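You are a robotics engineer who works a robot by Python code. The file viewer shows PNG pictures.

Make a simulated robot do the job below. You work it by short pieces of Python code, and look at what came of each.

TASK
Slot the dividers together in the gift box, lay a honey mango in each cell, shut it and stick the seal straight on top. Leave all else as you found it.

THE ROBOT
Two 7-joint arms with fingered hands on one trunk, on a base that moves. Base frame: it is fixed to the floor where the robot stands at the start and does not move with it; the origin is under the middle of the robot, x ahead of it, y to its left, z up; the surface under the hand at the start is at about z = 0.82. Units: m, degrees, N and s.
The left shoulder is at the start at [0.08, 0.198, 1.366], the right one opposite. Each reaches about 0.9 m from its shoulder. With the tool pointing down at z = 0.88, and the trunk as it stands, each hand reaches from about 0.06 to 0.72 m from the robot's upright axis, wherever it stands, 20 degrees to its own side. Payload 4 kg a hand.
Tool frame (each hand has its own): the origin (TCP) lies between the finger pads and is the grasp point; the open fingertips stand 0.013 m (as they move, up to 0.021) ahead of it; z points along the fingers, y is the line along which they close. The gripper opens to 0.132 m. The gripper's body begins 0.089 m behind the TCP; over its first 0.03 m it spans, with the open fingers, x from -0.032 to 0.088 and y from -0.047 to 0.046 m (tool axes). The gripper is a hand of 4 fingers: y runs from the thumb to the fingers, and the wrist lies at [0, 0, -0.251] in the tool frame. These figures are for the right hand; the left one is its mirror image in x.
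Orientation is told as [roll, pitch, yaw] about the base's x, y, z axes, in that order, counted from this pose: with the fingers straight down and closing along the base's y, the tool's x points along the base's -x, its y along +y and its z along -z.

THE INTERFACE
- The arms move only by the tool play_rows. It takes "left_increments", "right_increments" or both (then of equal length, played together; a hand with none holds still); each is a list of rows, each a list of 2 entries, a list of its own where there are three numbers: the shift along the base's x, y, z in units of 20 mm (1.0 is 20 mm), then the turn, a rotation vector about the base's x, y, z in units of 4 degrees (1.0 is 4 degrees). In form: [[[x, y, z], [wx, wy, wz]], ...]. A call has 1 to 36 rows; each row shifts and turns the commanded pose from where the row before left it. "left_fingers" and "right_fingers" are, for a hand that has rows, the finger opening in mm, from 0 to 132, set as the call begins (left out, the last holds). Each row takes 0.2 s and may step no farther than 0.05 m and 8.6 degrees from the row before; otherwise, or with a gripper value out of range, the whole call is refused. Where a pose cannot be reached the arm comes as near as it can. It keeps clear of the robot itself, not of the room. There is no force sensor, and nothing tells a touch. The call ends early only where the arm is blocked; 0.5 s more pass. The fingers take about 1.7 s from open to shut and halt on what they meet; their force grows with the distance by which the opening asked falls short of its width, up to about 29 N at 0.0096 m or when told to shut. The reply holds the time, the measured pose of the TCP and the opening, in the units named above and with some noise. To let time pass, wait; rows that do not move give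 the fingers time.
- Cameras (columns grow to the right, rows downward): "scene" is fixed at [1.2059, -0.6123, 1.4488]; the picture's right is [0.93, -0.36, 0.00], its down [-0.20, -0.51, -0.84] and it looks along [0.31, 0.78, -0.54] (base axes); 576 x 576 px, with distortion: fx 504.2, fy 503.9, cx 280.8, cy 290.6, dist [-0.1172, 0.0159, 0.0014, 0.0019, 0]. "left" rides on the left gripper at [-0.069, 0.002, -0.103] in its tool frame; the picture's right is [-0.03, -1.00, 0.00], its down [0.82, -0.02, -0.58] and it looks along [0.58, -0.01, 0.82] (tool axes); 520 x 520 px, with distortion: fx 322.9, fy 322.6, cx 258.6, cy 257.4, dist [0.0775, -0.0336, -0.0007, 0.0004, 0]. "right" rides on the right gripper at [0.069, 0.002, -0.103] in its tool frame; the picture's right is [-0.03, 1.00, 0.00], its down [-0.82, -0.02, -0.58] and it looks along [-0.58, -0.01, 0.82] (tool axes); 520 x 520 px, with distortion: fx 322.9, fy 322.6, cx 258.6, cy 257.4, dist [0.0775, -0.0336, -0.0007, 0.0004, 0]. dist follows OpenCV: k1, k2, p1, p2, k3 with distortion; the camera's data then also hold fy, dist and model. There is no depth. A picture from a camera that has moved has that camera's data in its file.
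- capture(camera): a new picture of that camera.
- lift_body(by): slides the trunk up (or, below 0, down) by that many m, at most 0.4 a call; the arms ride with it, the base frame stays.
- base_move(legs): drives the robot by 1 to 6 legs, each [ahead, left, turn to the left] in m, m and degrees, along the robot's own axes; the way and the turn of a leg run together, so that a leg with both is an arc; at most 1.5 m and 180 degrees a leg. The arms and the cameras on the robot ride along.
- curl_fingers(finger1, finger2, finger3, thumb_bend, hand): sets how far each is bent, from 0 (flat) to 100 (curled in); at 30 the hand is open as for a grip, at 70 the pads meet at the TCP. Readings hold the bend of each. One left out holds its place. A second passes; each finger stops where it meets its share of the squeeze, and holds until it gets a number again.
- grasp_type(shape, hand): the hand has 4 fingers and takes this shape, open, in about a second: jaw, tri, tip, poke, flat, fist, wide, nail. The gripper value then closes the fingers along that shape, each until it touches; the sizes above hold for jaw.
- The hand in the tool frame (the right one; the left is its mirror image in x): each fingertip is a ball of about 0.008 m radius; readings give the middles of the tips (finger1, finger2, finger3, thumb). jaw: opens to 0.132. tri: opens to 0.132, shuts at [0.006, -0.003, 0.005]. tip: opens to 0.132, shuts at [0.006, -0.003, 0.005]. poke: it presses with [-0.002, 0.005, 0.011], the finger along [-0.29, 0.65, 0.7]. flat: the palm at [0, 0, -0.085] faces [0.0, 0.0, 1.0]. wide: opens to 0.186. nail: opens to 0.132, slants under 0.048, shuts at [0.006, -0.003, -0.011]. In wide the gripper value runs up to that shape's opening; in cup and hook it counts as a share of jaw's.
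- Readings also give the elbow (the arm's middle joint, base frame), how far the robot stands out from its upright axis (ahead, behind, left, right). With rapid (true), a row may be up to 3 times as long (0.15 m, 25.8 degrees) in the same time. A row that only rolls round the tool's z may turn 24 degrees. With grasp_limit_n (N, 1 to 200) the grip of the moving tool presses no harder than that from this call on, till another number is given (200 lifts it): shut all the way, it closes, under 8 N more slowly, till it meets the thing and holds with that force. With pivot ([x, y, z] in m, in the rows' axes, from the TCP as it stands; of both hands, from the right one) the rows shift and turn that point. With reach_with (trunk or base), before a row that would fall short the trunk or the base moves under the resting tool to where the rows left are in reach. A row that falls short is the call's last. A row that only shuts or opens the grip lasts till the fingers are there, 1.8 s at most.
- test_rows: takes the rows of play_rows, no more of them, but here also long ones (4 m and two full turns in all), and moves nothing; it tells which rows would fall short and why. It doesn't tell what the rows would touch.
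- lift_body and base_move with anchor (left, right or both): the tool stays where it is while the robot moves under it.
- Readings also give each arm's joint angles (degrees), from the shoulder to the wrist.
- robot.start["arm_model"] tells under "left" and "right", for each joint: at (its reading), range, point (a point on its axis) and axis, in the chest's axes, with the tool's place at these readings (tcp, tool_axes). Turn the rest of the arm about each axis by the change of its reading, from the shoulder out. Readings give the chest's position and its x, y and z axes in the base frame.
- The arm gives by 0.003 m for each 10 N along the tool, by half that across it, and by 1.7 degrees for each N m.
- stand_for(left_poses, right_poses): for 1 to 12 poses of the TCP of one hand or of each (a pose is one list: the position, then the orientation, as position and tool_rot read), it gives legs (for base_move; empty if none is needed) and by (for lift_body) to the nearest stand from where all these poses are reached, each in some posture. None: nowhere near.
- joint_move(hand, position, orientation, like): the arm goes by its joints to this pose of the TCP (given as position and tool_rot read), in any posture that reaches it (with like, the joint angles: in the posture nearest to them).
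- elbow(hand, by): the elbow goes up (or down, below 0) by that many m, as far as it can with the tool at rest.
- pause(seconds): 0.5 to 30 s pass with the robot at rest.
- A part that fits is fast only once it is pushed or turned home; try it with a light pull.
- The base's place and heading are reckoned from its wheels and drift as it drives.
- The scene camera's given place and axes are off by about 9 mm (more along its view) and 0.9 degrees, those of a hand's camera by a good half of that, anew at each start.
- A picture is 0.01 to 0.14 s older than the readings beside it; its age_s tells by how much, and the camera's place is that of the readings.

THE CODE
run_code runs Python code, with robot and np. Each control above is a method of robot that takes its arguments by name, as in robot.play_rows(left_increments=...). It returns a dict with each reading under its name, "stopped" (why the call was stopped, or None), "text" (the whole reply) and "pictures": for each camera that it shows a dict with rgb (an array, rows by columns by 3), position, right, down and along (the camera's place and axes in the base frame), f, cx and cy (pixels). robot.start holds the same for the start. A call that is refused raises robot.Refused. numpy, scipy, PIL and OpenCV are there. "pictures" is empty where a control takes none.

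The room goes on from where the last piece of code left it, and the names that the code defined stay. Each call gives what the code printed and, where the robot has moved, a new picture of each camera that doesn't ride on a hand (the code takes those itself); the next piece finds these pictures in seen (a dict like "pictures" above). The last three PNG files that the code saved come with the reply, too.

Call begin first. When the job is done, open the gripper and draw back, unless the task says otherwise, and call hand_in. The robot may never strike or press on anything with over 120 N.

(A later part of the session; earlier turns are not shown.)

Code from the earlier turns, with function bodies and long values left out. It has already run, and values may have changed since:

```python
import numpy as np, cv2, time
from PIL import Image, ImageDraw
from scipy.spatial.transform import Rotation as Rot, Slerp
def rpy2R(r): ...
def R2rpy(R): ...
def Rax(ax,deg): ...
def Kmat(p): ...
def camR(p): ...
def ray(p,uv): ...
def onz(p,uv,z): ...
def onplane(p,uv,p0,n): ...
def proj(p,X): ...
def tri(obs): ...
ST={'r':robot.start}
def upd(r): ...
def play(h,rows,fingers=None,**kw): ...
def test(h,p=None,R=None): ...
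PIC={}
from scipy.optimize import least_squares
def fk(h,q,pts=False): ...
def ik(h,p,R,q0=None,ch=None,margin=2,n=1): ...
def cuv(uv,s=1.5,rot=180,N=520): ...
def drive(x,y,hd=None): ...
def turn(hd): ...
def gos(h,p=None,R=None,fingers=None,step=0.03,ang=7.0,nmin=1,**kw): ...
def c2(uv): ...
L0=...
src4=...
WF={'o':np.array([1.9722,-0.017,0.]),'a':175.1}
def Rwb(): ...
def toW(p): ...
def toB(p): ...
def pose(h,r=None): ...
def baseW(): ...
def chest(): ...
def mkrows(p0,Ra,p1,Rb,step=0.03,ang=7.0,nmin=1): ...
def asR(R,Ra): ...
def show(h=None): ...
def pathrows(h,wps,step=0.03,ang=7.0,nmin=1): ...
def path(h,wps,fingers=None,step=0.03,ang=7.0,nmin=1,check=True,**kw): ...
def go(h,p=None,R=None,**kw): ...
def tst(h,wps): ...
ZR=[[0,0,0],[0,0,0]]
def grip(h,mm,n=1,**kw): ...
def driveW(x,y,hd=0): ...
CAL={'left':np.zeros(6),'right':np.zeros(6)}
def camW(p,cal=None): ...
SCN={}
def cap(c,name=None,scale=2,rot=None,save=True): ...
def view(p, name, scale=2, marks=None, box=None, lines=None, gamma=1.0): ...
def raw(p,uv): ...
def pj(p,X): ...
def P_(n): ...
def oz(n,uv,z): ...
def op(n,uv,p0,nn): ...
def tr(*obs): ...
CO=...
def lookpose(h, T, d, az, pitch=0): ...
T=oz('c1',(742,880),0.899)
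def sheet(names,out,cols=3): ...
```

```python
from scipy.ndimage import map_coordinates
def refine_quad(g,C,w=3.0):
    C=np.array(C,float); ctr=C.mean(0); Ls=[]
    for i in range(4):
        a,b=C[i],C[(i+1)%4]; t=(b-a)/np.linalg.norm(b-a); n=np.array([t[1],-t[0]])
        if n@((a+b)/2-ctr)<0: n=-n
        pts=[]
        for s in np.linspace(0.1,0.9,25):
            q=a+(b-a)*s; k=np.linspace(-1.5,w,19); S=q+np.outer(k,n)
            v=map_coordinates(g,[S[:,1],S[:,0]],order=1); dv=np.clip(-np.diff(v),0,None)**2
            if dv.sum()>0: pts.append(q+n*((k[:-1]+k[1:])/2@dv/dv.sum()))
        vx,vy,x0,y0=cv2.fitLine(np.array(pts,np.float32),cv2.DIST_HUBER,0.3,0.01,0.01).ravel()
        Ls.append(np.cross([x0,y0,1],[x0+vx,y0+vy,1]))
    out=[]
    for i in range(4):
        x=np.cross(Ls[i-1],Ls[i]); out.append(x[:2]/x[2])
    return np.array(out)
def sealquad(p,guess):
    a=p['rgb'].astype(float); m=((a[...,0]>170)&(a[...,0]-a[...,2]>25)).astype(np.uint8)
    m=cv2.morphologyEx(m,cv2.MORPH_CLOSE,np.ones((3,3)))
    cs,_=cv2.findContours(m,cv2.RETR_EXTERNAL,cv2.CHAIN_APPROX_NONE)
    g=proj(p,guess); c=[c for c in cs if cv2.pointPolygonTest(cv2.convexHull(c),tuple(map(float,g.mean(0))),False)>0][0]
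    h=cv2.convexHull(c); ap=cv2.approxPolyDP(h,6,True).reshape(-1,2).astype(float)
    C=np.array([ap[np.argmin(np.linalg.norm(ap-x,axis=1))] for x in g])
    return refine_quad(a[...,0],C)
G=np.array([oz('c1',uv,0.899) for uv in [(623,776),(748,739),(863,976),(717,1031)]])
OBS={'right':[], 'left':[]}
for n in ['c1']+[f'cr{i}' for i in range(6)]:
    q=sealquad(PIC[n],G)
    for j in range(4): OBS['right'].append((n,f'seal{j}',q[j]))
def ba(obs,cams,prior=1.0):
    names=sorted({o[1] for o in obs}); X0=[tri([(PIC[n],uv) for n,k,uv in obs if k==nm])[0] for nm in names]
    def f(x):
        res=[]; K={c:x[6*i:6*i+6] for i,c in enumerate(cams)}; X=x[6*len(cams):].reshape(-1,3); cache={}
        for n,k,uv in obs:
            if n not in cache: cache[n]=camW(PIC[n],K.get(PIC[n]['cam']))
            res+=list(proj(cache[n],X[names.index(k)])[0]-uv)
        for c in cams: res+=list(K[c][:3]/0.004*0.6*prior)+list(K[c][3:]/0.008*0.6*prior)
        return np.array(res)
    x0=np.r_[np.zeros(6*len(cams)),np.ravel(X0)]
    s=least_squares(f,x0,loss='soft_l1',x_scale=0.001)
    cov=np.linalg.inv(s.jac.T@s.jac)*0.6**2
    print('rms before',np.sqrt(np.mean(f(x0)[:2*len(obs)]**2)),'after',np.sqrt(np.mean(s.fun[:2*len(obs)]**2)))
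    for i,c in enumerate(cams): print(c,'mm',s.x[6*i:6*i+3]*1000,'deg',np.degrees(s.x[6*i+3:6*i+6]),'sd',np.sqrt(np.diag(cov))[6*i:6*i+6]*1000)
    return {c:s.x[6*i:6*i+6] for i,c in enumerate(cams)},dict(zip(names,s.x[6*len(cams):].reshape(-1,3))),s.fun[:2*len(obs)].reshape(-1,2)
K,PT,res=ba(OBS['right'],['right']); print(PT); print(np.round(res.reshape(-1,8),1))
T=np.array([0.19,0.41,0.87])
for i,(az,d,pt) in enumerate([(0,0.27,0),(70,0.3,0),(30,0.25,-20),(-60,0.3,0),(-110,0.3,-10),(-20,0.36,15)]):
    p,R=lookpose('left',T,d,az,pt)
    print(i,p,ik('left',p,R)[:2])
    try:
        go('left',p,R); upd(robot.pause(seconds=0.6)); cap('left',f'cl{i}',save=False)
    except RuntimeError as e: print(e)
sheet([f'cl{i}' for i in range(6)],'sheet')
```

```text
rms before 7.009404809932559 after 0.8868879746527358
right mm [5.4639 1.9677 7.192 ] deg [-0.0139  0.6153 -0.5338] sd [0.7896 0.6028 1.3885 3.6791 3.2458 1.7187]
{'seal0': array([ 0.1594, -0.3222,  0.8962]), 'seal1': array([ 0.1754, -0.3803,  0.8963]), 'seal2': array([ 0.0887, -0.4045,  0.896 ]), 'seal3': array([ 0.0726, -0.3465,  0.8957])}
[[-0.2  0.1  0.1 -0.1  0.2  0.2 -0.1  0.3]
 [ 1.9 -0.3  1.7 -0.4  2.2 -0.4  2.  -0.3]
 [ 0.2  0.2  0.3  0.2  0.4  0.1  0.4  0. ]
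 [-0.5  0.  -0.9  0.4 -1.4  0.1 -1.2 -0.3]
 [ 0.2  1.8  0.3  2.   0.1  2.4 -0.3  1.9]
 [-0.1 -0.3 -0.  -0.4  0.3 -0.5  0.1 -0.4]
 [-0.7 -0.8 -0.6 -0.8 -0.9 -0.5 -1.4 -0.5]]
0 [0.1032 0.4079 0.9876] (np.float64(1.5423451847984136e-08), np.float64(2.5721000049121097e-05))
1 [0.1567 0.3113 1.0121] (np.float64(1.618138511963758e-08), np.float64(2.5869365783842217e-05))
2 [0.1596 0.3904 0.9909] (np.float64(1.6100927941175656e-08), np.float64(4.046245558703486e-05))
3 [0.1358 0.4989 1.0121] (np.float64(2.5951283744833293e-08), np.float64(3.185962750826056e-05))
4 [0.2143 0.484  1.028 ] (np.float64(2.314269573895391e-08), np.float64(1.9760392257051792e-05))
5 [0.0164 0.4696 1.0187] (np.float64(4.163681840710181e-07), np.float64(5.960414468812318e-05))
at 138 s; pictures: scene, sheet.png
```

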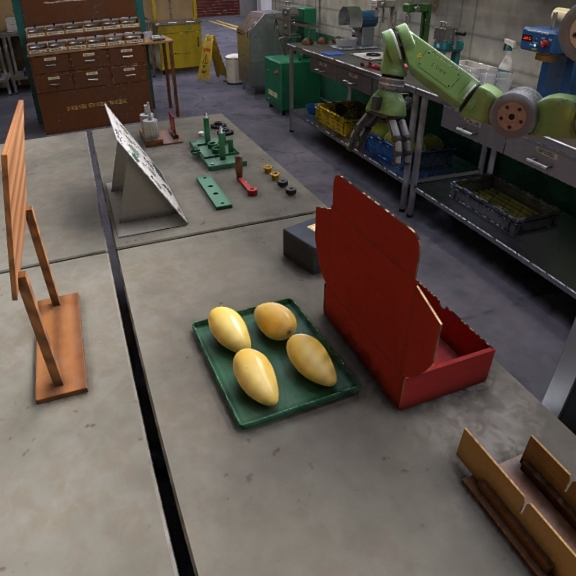

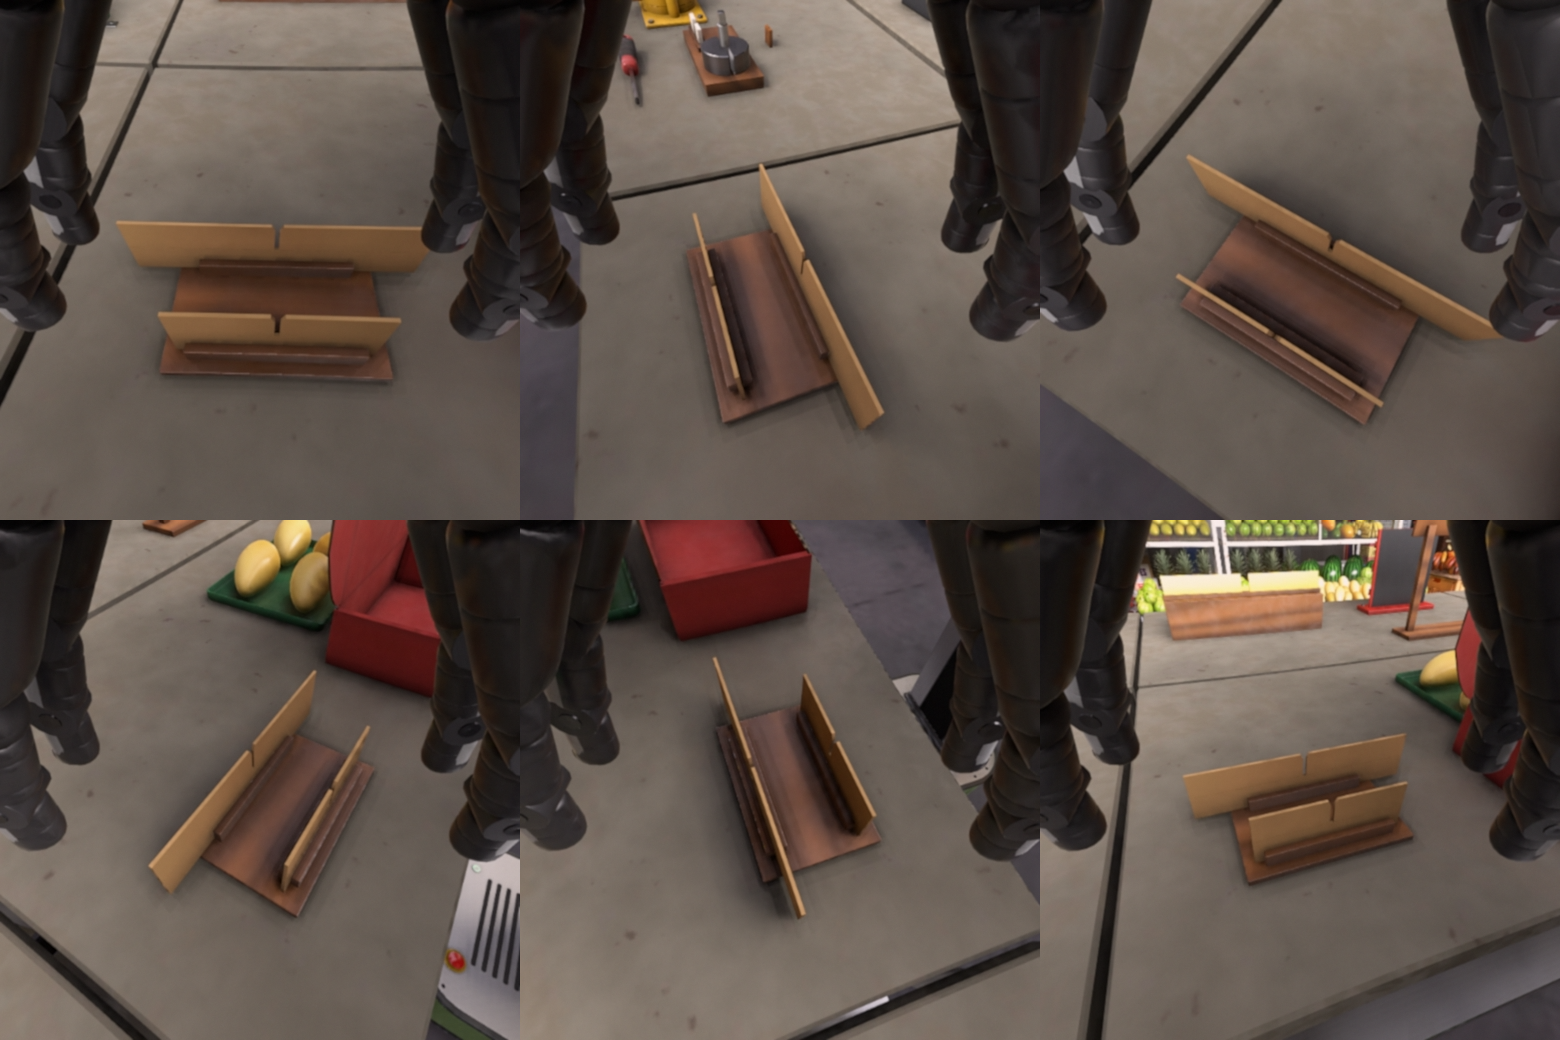

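```python
CAL['right']=K['right']
pk={'cl0':dict(Ll=(118,222),Sl=(160,313),Sr=(401,319),Lm=(277,226),Sm=(277,315),Bl=(161,371),Br=(391,378)),
'cl1':dict(Ll=(242,164),Lr=(363,413),Sl=(175,214),Sr=(218,378),Lm=(284,260),Sm=(192,285),Bl=(167,253),Br=(205,420)),
'cl2':dict(Ll=(148,156),Sl=(138,276),Sr=(342,405),Lm=(294,240),Sm=(233,335),Bl=(143,306),Br=(327,423)),
'cl3':dict(Ll=(151,346),Lr=(315,151),Sl=(285,346),Sr=(367,207),Lm=(250,229),Sm=(331,270),Bl=(298,396),Br=(374,248)),
'cl4':dict(Ll=(282,395),Lr=(195,138),Sl=(353,294),Sr=(287,155),Lm=(231,245),Sm=(317,218),Bl=(359,320)),
'cl5':dict(Ll=(145,255),Lr=(364,214),Sl=(210,297),Sr=(366,262),Lm=(265,234),Sm=(292,279),Bl=(208,360),Br=(373,314))}
ol=[(n,k,(519-u,519-v)) for n in pk for k,(u,v) in pk[n].items()]
K2,PL,res=ba(ol,['left']); 
for k in PL: print(k,PL[k])
def patches(items,out,half=10,z=8,cols=8):
    # items: (picture, label, (u,v) raw pixel)
    T=[]
    for n,k,uv in items:
        p=P_(n); a=p['rgb']; N=a.shape[0]; u,v=uv
        if p['rot']==180: a=a[::-1,::-1]; u,v=N-1-u,N-1-v
        im=Image.fromarray(np.ascontiguousarray(a)).transform((2*half*z,2*half*z),Image.EXTENT,(u+.5-half,v+.5-half,u+.5+half,v+.5+half),Image.BICUBIC)
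        d=ImageDraw.Draw(im); c=half*z; d.line([c-5,c,c+5,c],fill='lime'); d.line([c,c-5,c,c+5],fill='lime'); d.text((2,2),f'{n if isinstance(n,str) else ""} {k}',fill='cyan'); d.rectangle([0,0,2*c-1,2*c-1],outline='black')
        T.append(np.array(im))
    while len(T)%cols: T.append(T[0]*0)
    Image.fromarray(np.vstack([np.hstack(T[i:i+cols]) for i in range(0,len(T),cols)])).save(out+'.png')
patches(ol,'pt')
```

```text
rms before 1.4323257872032733 after 1.3196981407051516
left mm [-1.983  -3.0868  2.5224] deg [-0.2287  0.2921 -0.2782] sd [0.8703 0.764  2.7187 2.7765 2.9509 5.2916]
Bl [0.1107 0.4853 0.8271]
Br [0.1129 0.3067 0.8282]
Ll [0.2104 0.5263 0.8896]
Lm [0.211  0.397  0.8873]
Lr [0.2123 0.2671 0.8894]
Sl [0.1305 0.4753 0.8897]
Sm [0.1311 0.3972 0.8893]
Sr [0.132  0.3164 0.8887]
at 138 s; pictures: pt.png
```

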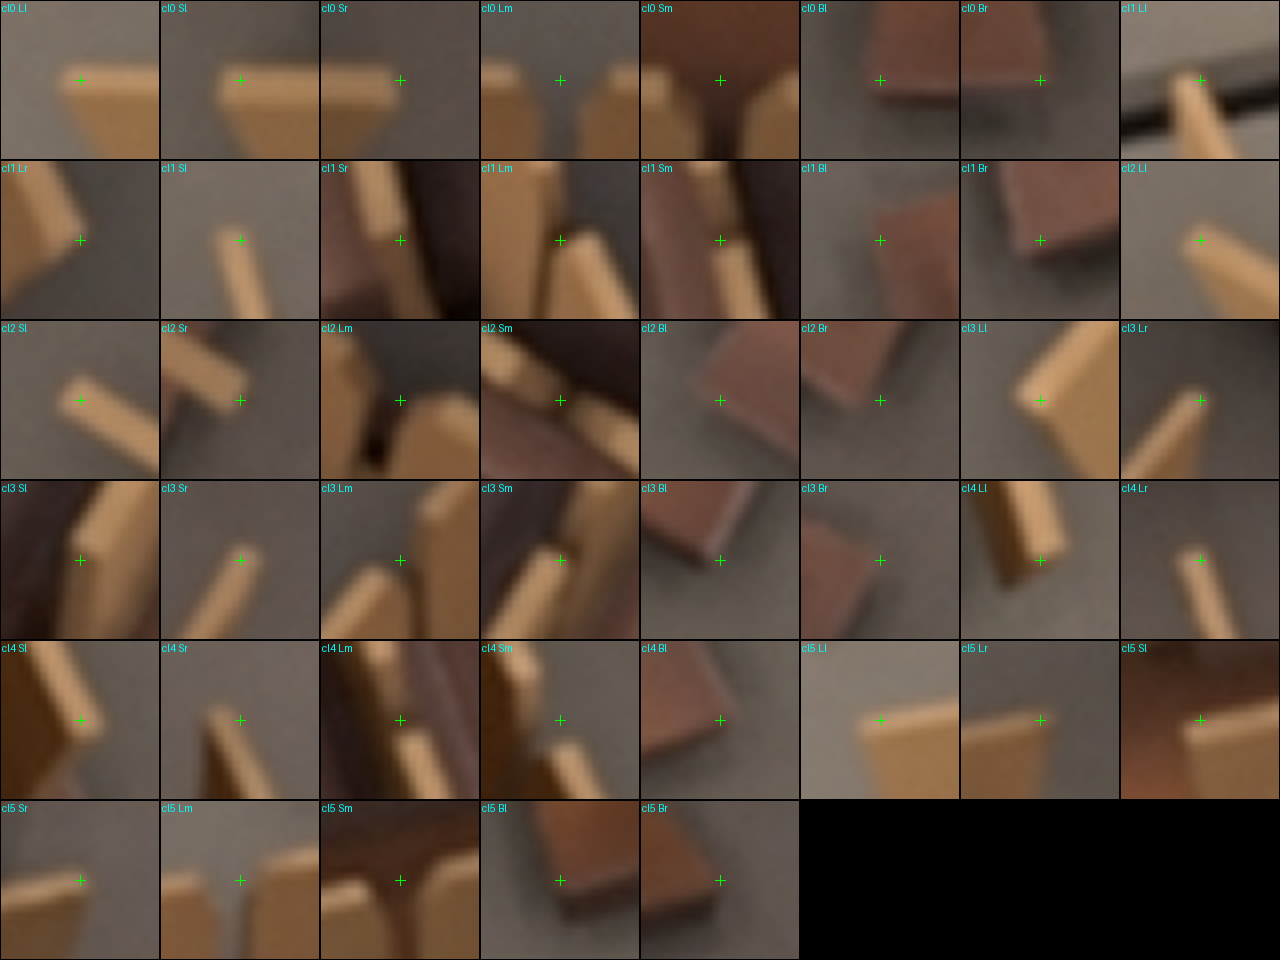

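```python
def repick(items,true,half=10,z=8,cols=8):
    out=[]
    for i,((n,k,uv),t) in enumerate(zip(items,true)):
        if t is None: continue
        c=np.array([(i%cols)*2*half*z+half*z,(i//cols)*2*half*z+half*z]); d=(np.array(t)-c)/z
        out.append((n,k,np.array(uv)+(-d if P_(n)['rot']==180 else d)))
    return out
true=[(61,80),(219,87),(399,88),(563,77),(724,88),(868,93),(1052,84),(1184,75),(70,245),(231,232),(387,234),(562,206),(720,210),(871,217),(1019,254),(1189,236),(68,392),(240,397),(394,378),(549,393),(690,383),(855,413),(1028,404),(1198,394),(87,545),(249,551),(404,543),(572,521),(712,563),(880,557),(1051,554),(1192,552),(90,732),(217,708),(397,696),(545,711),(738,719),(859,726),(1052,717),(1186,735),(88,879),(232,874),(398,882),(561,899),(720,893)]
OBS['left']=repick(ol,true)
K2,PL,res=ba(OBS['left'],['left'])
for k in PL: print(k,PL[k])
print(np.round(res.T,1))
CAL['left']=K2['left']
def recal():
    for n in PIC:
        if 'raw_pos' in PIC[n]: PIC[n]=camW(PIC[n])
recal()
for h,n in [('right','c1'),('left','c2')]:
    p=PIC[n]; tp,R=p['tool']; view(p,h,2,marks=tp+p['tips']@R.T)
```

```text
rms before 1.2657084980156714 after 0.5436985416601379
left mm [-1.9267 -5.1336  2.969 ] deg [-0.3115  0.1794 -0.1816] sd [0.7792 0.6535 2.4571 2.4034 2.587  4.6979]
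Bl [0.1094 0.4868 0.8256]
Br [0.1108 0.3057 0.8258]
Ll [0.2097 0.5275 0.8879]
Lm [0.2108 0.3967 0.8875]
Lr [0.2114 0.2658 0.8877]
Sl [0.1296 0.4765 0.8874]
Sm [0.1302 0.3967 0.8875]
Sr [0.1307 0.3157 0.8872]
[[-0.9 -0.9 -0.  -0.5  0.2 -0.  -0.  -0.1  0.2 -0.1 -0.1 -0.3  0.2 -0.1 -0.4  0.9  0.7  0.2  0.5 -0.6  0.1  0.2 -1.1 -0.7 -0.9 -0.8 -0.9 -0.7 -0.7 -0.4  0.7
   1.1  1.1  1.4  1.   1.   0.7  0.4 -0.3  0.3  0.2  0.   0.   0.6 -0.3]
 [ 0.2  0.5  0.2 -0.   0.2  0.8 -0.2  0.6  0.2  0.6  0.3  0.9  1.5  0.4  0.1  0.1  0.1 -0.3 -0.3 -0.6 -0.8  0.4 -0.   0.1 -0.4  0.3 -0.  -0.   0.1  0.3 -0.2
  -0.3  0.1 -0.2 -0.3 -0.5 -0.1 -0.5 -0.2 -0.7 -0.7 -0.2 -0.4 -0.5 -0.1]]
at 138 s; pictures: right.png, left.png
```

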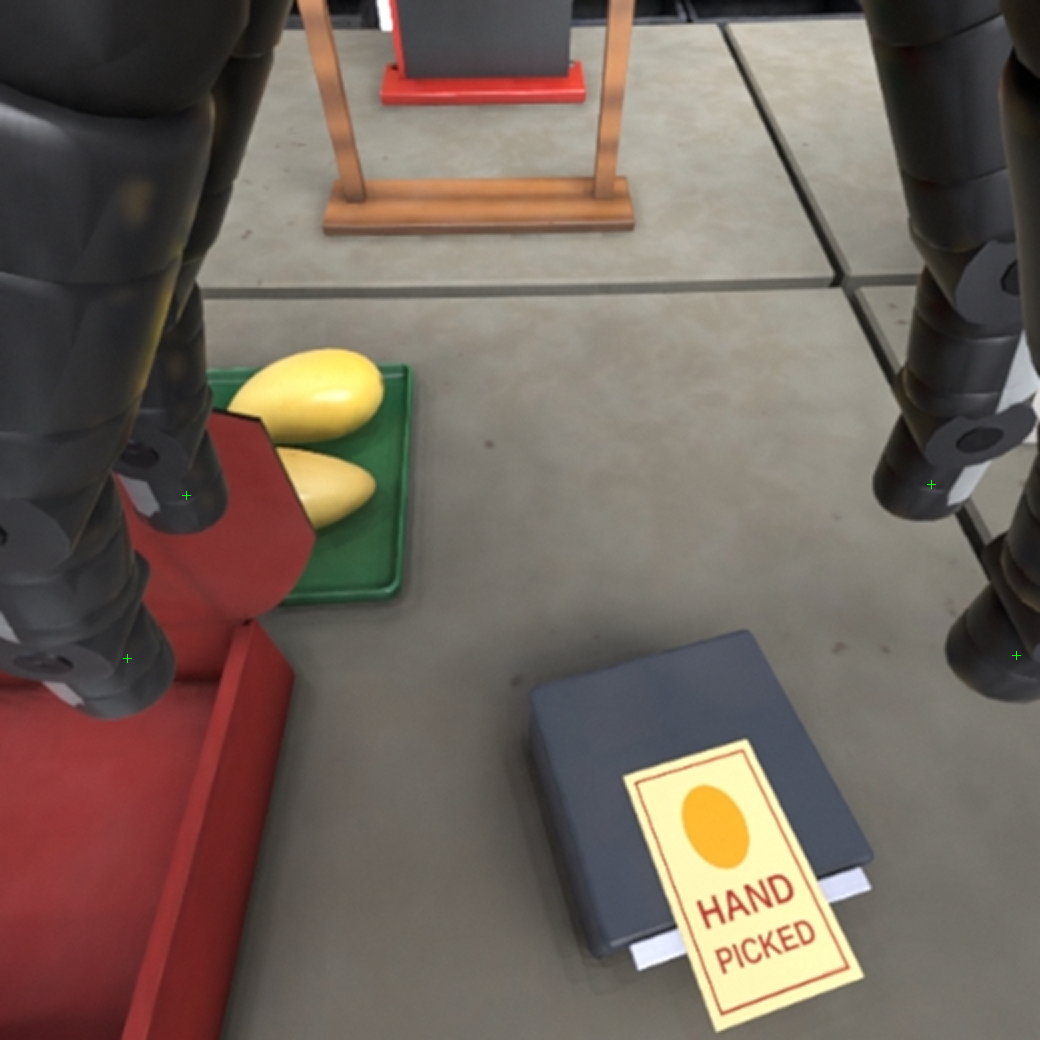

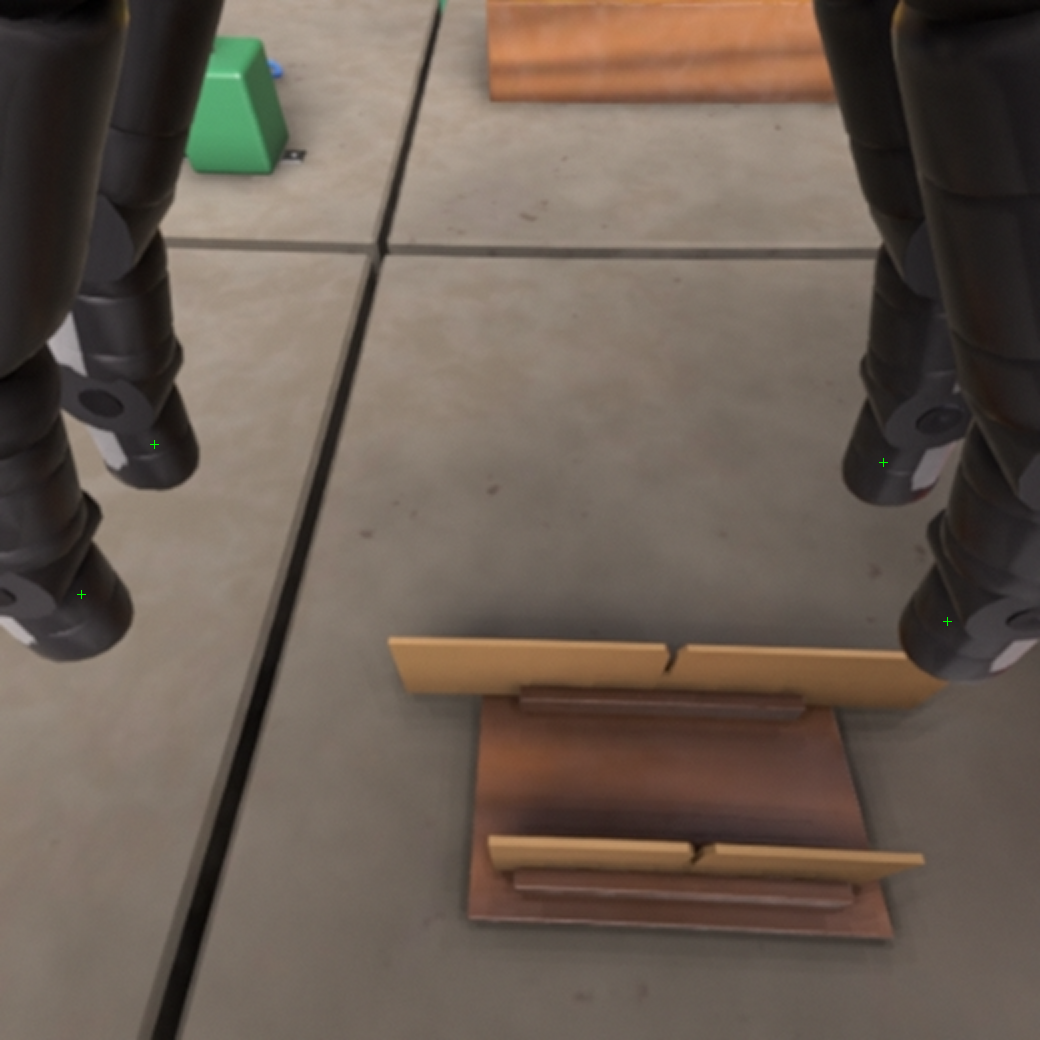

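```python
def settle(s=0.5): return upd(robot.pause(seconds=s))
def look(h,T,d,az,pt,name,**kw):
    p,R=lookpose(h,T,d,az,pt); print(name,p)
    go(h,p,R); settle(); return cap(h,name,**kw)
go('left',[0.1,0.42,1.05],[0,0,180])
look('left',[0.2,0.1,0.97],0.35,-85,35,'d1')
look('right',[0.2,-0.1,0.97],0.35,80,35,'d2')
go('right',[0.08,-0.25,1.06],[0,0,20])
look('right',[0.16,0,0.86],0.37,0,-5,'d3')
```

```text
d1 [0.1781 0.3127 1.0436]
d2 [ 0.1597 -0.31    1.0436]
Traceback (most recent call last):
  File "code26", line 9, in <module>
    go('right',[0.08,-0.25,1.06],[0,0,20])
    ~~^^^^^^^^^^^^^^^^^^^^^^^^^^^^^^^^^^^^
RuntimeError: right hand would fall short: row 10 (row 10: joint 3, 6 at its end (1 is at the shoulder); short by 0.012 m and 7.0 degrees; the last pose is in reach with the trunk moved by 0.05 m; with reach_with the robot looks for a place from which the rows are in reach)
right fingertips at the last pose, as now bent (base frame): [[1.951, 0.171, 1.056], [1.916, 0.162, 1.056], [1.877, 0.305, 1.056], [1.912, 0.314, 1.056]]
at 146 s; pictures: scene, d1.png, d2.png
```

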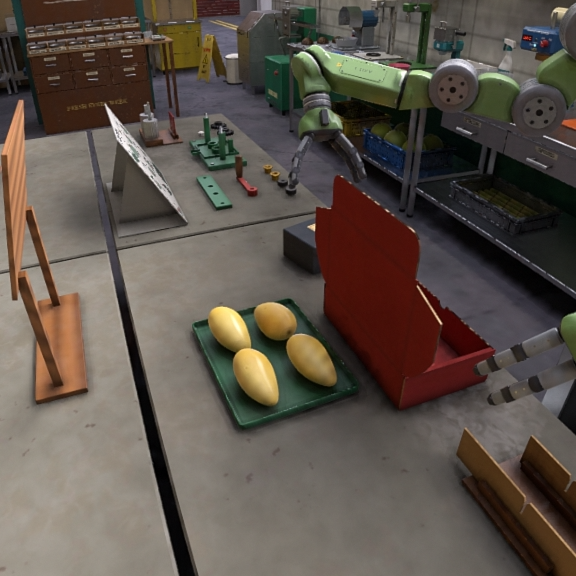

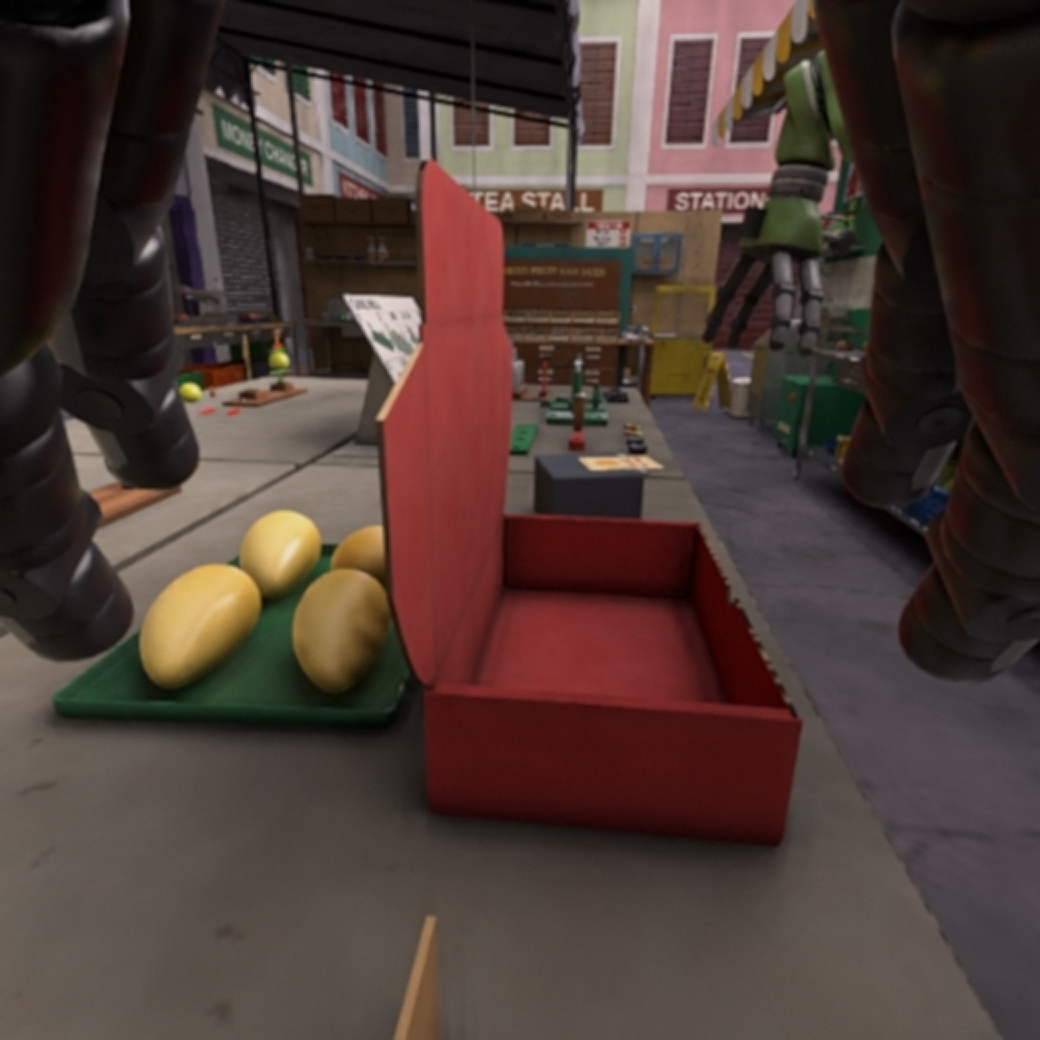

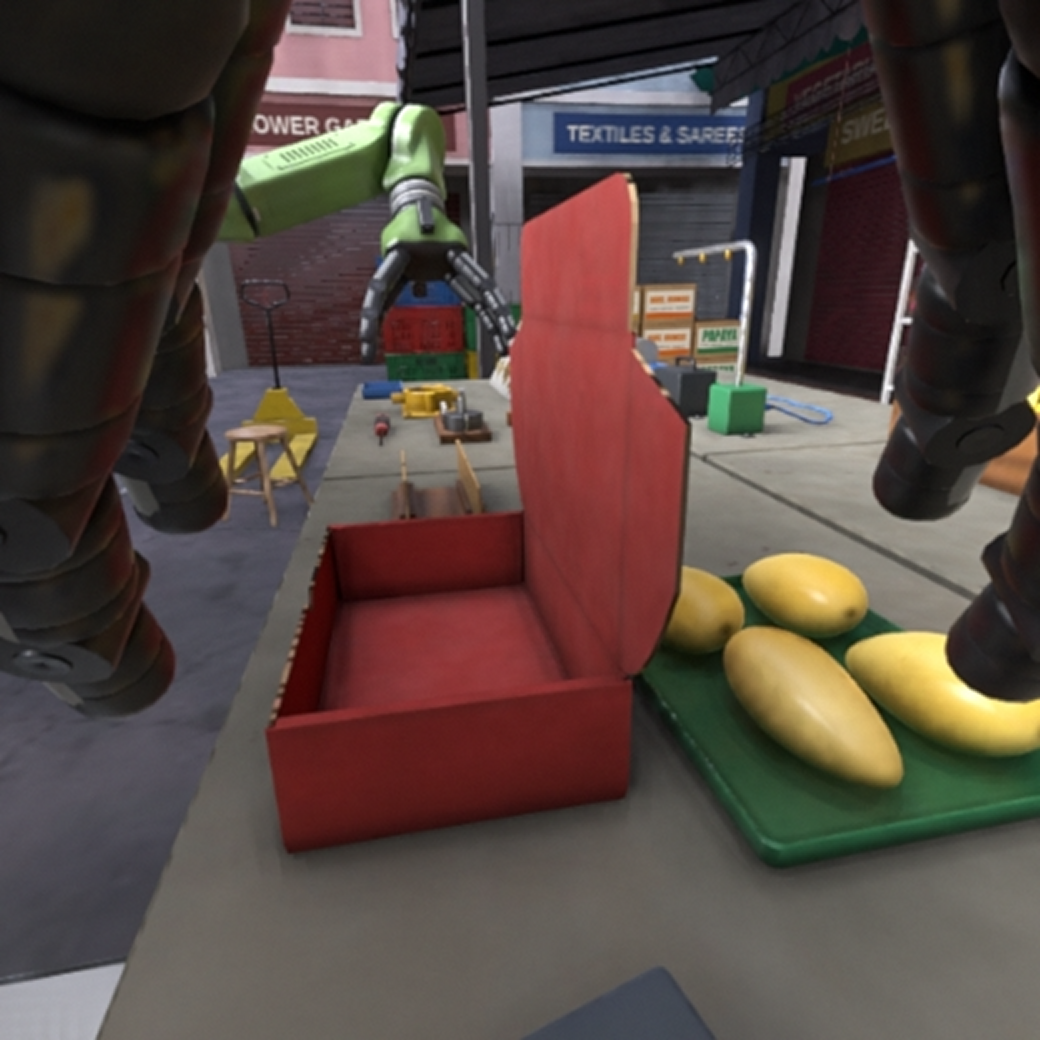

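```python
go('right',[0.1,-0.25,1.04],[0,-10,20])
go('right',[0.08,0.0,1.03],[0,-8,0]); settle(); cap('right','d3')
go('right',[0.15,0.0,1.0],[0,15,0]); settle(); cap('right','d4'); show()
```

```text
left [0.1792 0.3157 1.0416] [-0.1 35.7 94.7] w 0.1318 q [19.8, 1.5, 63.8, 44.4, 154.3, 152.5, -64.3]
right [0.1502 0.0008 0.9984] [ 0.3 15.   0.1] w 0.132 q [-10.7, 7.4, 70.2, 24.1, 115.4, 157.2, 33.8]
baseW [-0.3591  0.1018  0.2   ] trunk [-0.794, 0.046] t 152.8
at 153 s; pictures: scene, d3.png, d4.png
```

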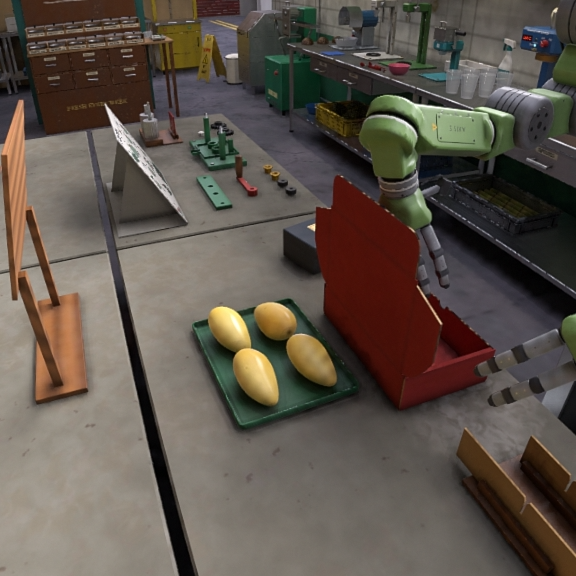

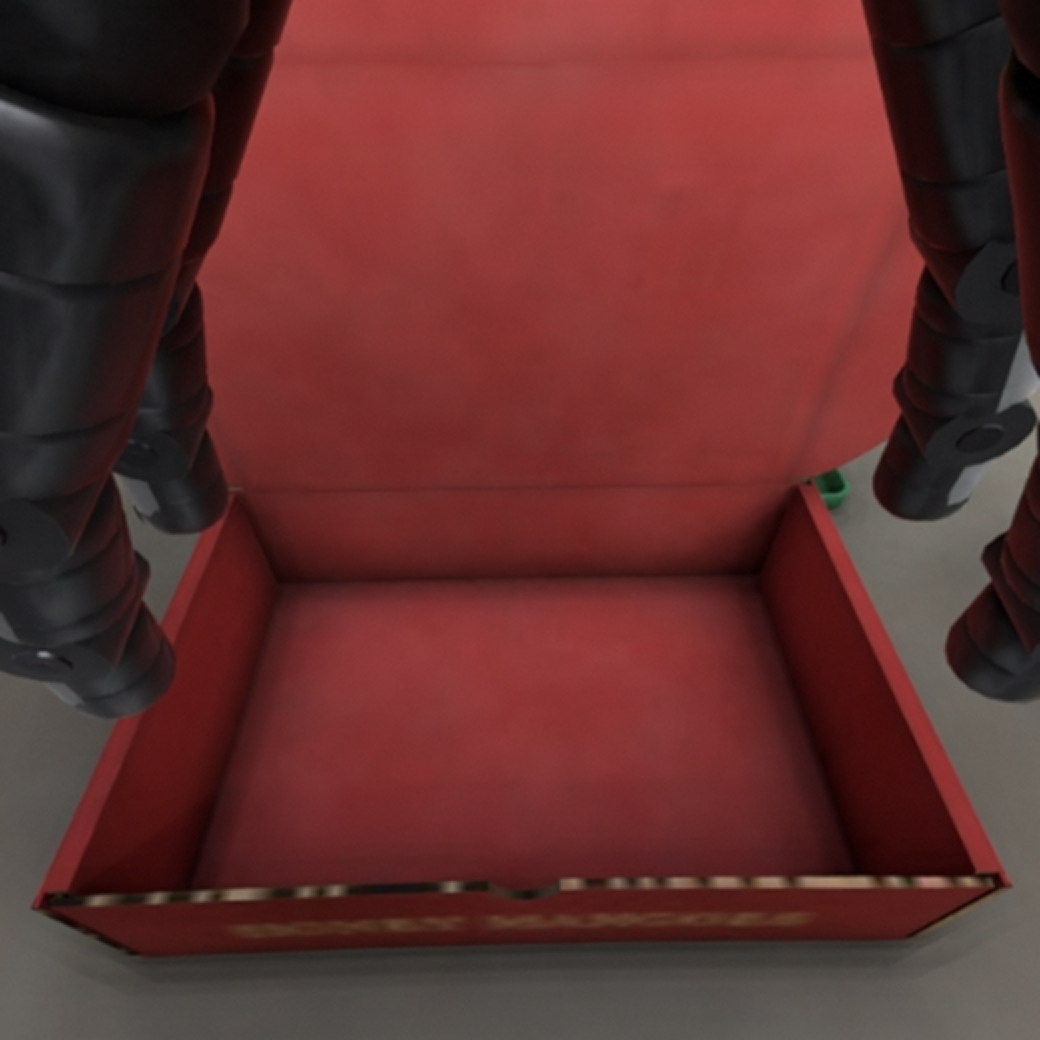

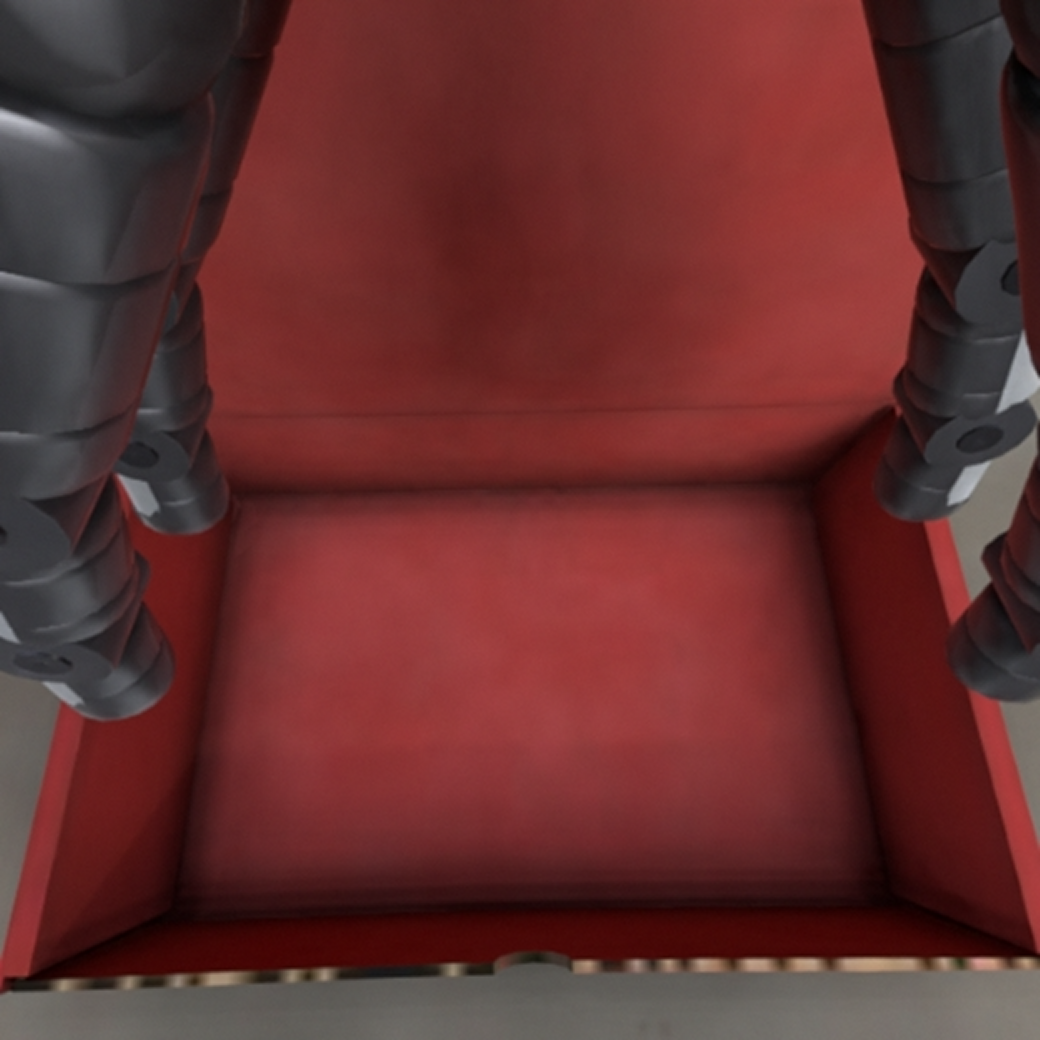

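```python
go('right',[0.08,-0.05,1.02],[0,-8,0])
print('FL top',tr(('d3',(31,908)),('d1',(801,719)),('d2',(328,526))))
print('FR top',tr(('d3',(1014,886)),('d1',(698,523)),('d2',(266,731))))
print('BR top',tr(('d3',(815,484)),('d2',(632,680)),('c1',(260,622))))
print('BL top',tr(('d1',(426,693)),('d2',(523,512))))
print('FR bot',tr(('d3',(908,937)),('d2',(288,853))))
print('FL bot',tr(('d3',(138,956)),('d1',(780,844))))
print('BR bot',tr(('c1',(294,672)),('d2',(626,797))))
print('in BL',tr(('d3',(276,583)),('d2',(524,585)),('d4',(236,494))))
print('in BR',tr(('d3',(757,574)),('d1',(503,589)),('d4',(812,484))))
print('in FL',tr(('d4',(172,915)),('d2',(340,602))))
print('in FR',tr(('d4',(893,897)),('d1',(691,599))))
print('ear R tip',tr(('c1',(260,418)),('d2',(686,424))), 'low',tr(('c1',(315,535)),('d2',(678,590))))
for n,uv in dict(topR=(625,173),creaseR=(632,334),earR=(686,424),earR2=(678,590)).items(): print(n,op('d2',uv,[0.243,0,0],[1,0,0]))
print('wall inner top',oz('d3',(803,486),0.893),oz('d3',(978,874),0.893),oz('d3',(236,492),0.893),oz('d3',(68,893),0.893))
print('front inner',oz('d4',(100,978),0.893),oz('d4',(1000,957),0.893),'outer',oz('d4',(100,990),0.893),oz('d4',(1000,970),0.893))
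```

```text
FL top (array([0.0601, 0.1525, 0.8937]), [0.0011, 0.0003, 0.001])
FR top (array([ 0.0625, -0.1428,  0.8941]), [0.0011, 0.0019, 0.0013])
BR top (array([ 0.2398, -0.1419,  0.8957]), [0.0009, 0.003, 0.0025])
BL top (array([0.24  , 0.1554, 0.8935]), [0.0013, 0.0013])
FR bot (array([ 0.0631, -0.1423,  0.8226]), [0.0002, 0.0002])
FL bot (array([0.0602, 0.1519, 0.8197]), [0.0003, 0.0003])
BR bot (array([ 0.2418, -0.1386,  0.821 ]), [0.0004, 0.0004])
in BL (array([0.2371, 0.1447, 0.8218]), [0.0009, 0.0002, 0.001])
in BR (array([ 0.2405, -0.133 ,  0.8205]), [0.0012, 0.0004, 0.0012])
in FL (array([0.0648, 0.1405, 0.8238]), [0.0004, 0.0004])
in FR (array([ 0.0656, -0.1324,  0.8213]), [0.0012, 0.0012])
ear R tip (array([ 0.2389, -0.1913,  1.0411]), [0.0001, 0.0001]) low (array([ 0.2399, -0.1911,  0.972 ]), [0.0009, 0.0009])
topR [ 0.243  -0.0959  1.1374]
creaseR [ 0.243  -0.1158  1.069 ]
earR [ 0.243  -0.1821  1.0391]
earR2 [ 0.243  -0.1861  0.9699]
wall inner top [ 0.2402 -0.1364  0.893 ] [ 0.0657 -0.1356  0.893 ] [0.2387 0.146  0.893 ] [0.0629 0.1438 0.893 ]
front inner [0.0618 0.1251 0.893 ] [ 0.0641 -0.1238  0.893 ] outer [0.0591 0.1245 0.893 ] [ 0.0611 -0.123   0.893 ]
at 154 s; pictures: scene
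```

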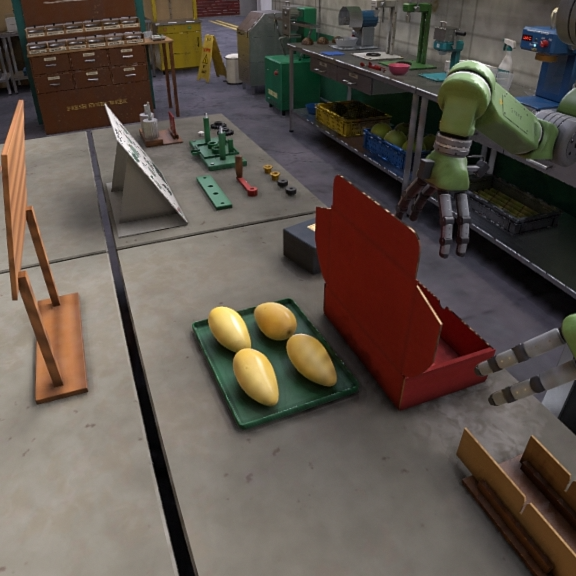

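```python
go('left',[0.13,0.397,1.0],[0,0,90])
for h in ['left','right']:
    grip(h,3); settle(); p=cap(h,h+'_shut',save=False); tp,R=p['tool']; print(p['tips'],ST['r'][h+'_gripper_width'],ST['r'][h+'_bend'])
    view(p,h,2,marks=tp+p['tips']@R.T,lines=[[tp+R@[-0.05,0,0.005],tp+R@[0.04,0,0.005]]],gamma=0.6)
show()
```

```text
[[-0.0187  0.0089  0.0048]
 [ 0.0175  0.01    0.005 ]
 [ 0.0186 -0.0089  0.0048]
 [-0.0179 -0.0093  0.0055]] 0.0033 [69.0, 69.0, 69.0, 69.0]
[[ 0.0177  0.0092  0.0051]
 [-0.0181  0.0089  0.0049]
 [-0.0185 -0.011   0.005 ]
 [ 0.0186 -0.0094  0.0054]] 0.0039 [70.0, 69.0, 69.0, 69.0]
left [0.1304 0.3973 1.0003] [ 0.2 -0.2 90. ] w 0.0033 q [13.0, -15.2, 78.0, 48.0, 123.0, 143.7, -70.1]
right [ 0.0789 -0.0516  1.0231] [ 0.3 -7.6 -0.4] w 0.0039 q [-7.5, -37.8, 82.4, 74.2, 121.9, 144.3, 40.4]
baseW [-0.3591  0.1018  0.2   ] trunk [-0.794, 0.046] t 168.2
at 168 s; pictures: scene, left.png, right.png
```

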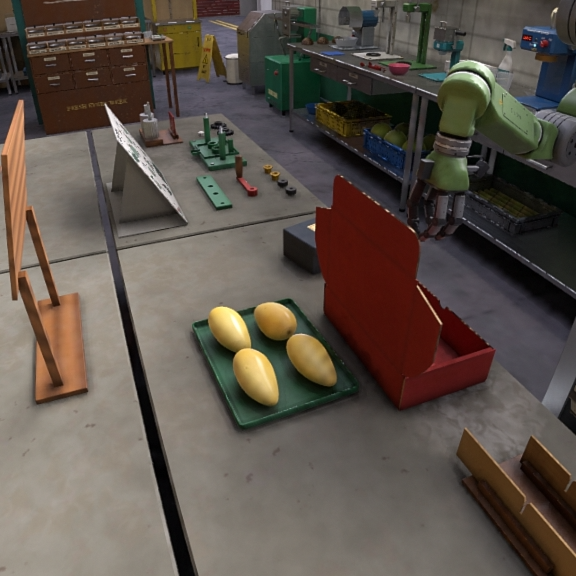

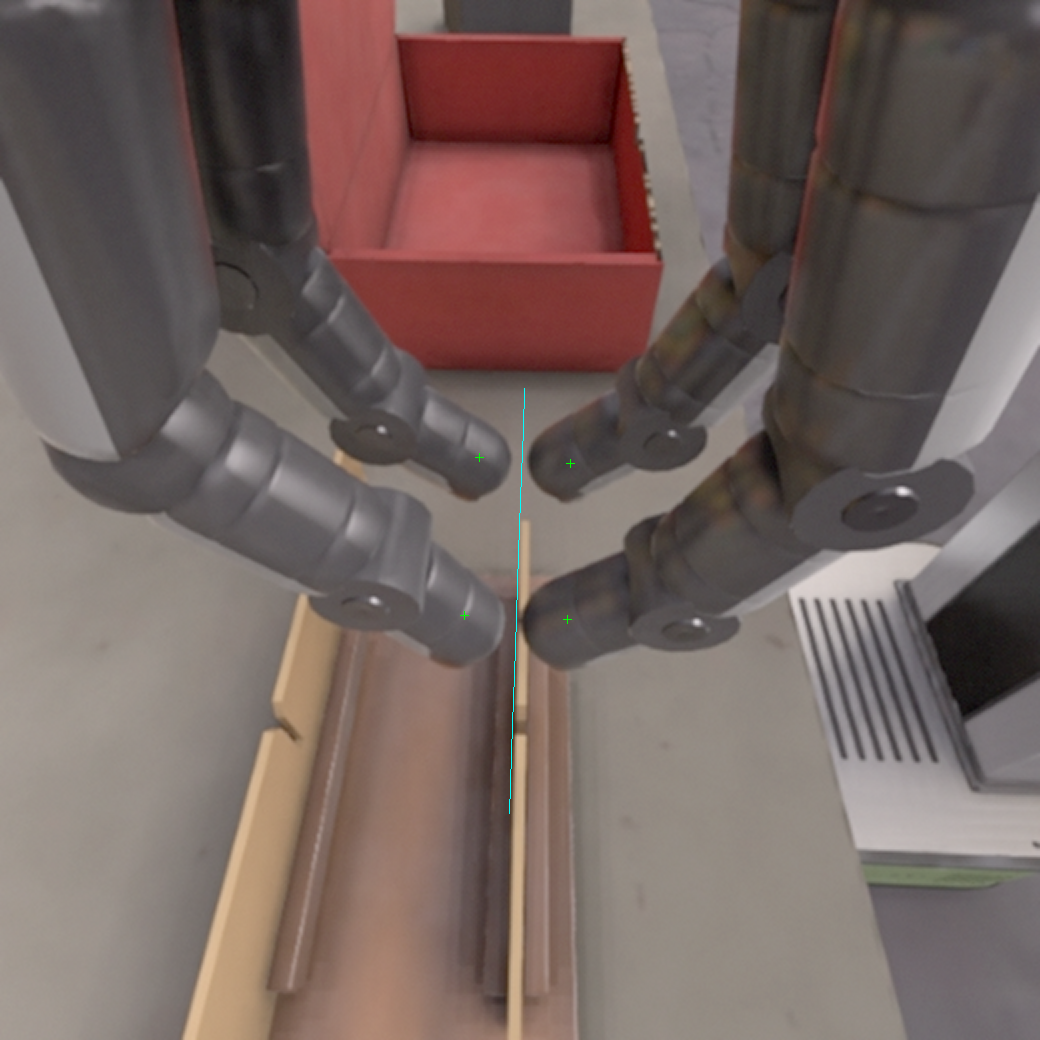

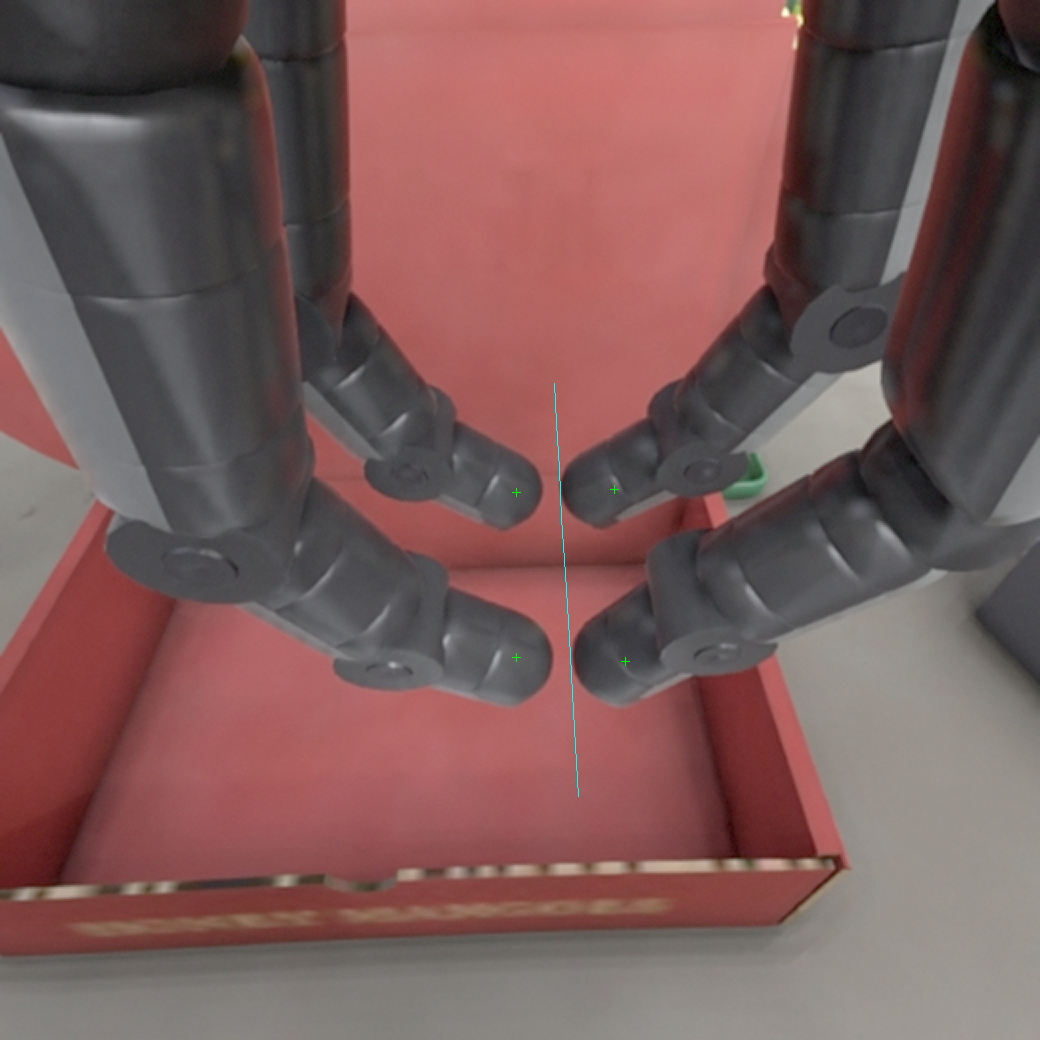

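```python
NOM={}
for h in ['left','right']:
    os_,Rs=[],[]
    for n,p in PIC.items():
        if p.get('cam')==h:
            q=camW(p,np.zeros(6)); tp,R=p['tool']; os_.append(R.T@(q['position']-tp)); Rs.append(R.T@camR(q))
    NOM[h]=(np.mean(os_,0),Rot.from_matrix(Rs).mean().as_matrix()); print(h,np.mean(os_,0),np.std(os_,0),len(os_)); print(NOM[h][1].T)
# noise of repeated captures
ps=[robot.capture(camera='right')['pictures']['right'] for _ in range(8)]
print(np.std([p['position'] for p in ps],0),np.degrees(np.std([p['along'] for p in ps],0)))
rs=[settle() for _ in range(6)]
print(np.std([r['right_position'] for r in rs],0),np.std([r['right_tool_rot'] for r in rs],0))
```

```text
left [-0.0686  0.0012 -0.1028] [0.0012 0.0008 0.0007] 9
[[-0.0241 -0.9997 -0.0003]
 [ 0.8161 -0.0195 -0.5776]
 [ 0.5775 -0.0142  0.8163]]
right [ 0.0694  0.0016 -0.1035] [0.0005 0.0012 0.0006] 11
[[-0.0253  0.9997  0.    ]
 [-0.816  -0.0206 -0.5777]
 [-0.5776 -0.0146  0.8162]]
[0. 0. 0.] [0. 0. 0.]
[0. 0. 0.] [0. 0. 0.]
at 171 s; pictures: scene
```

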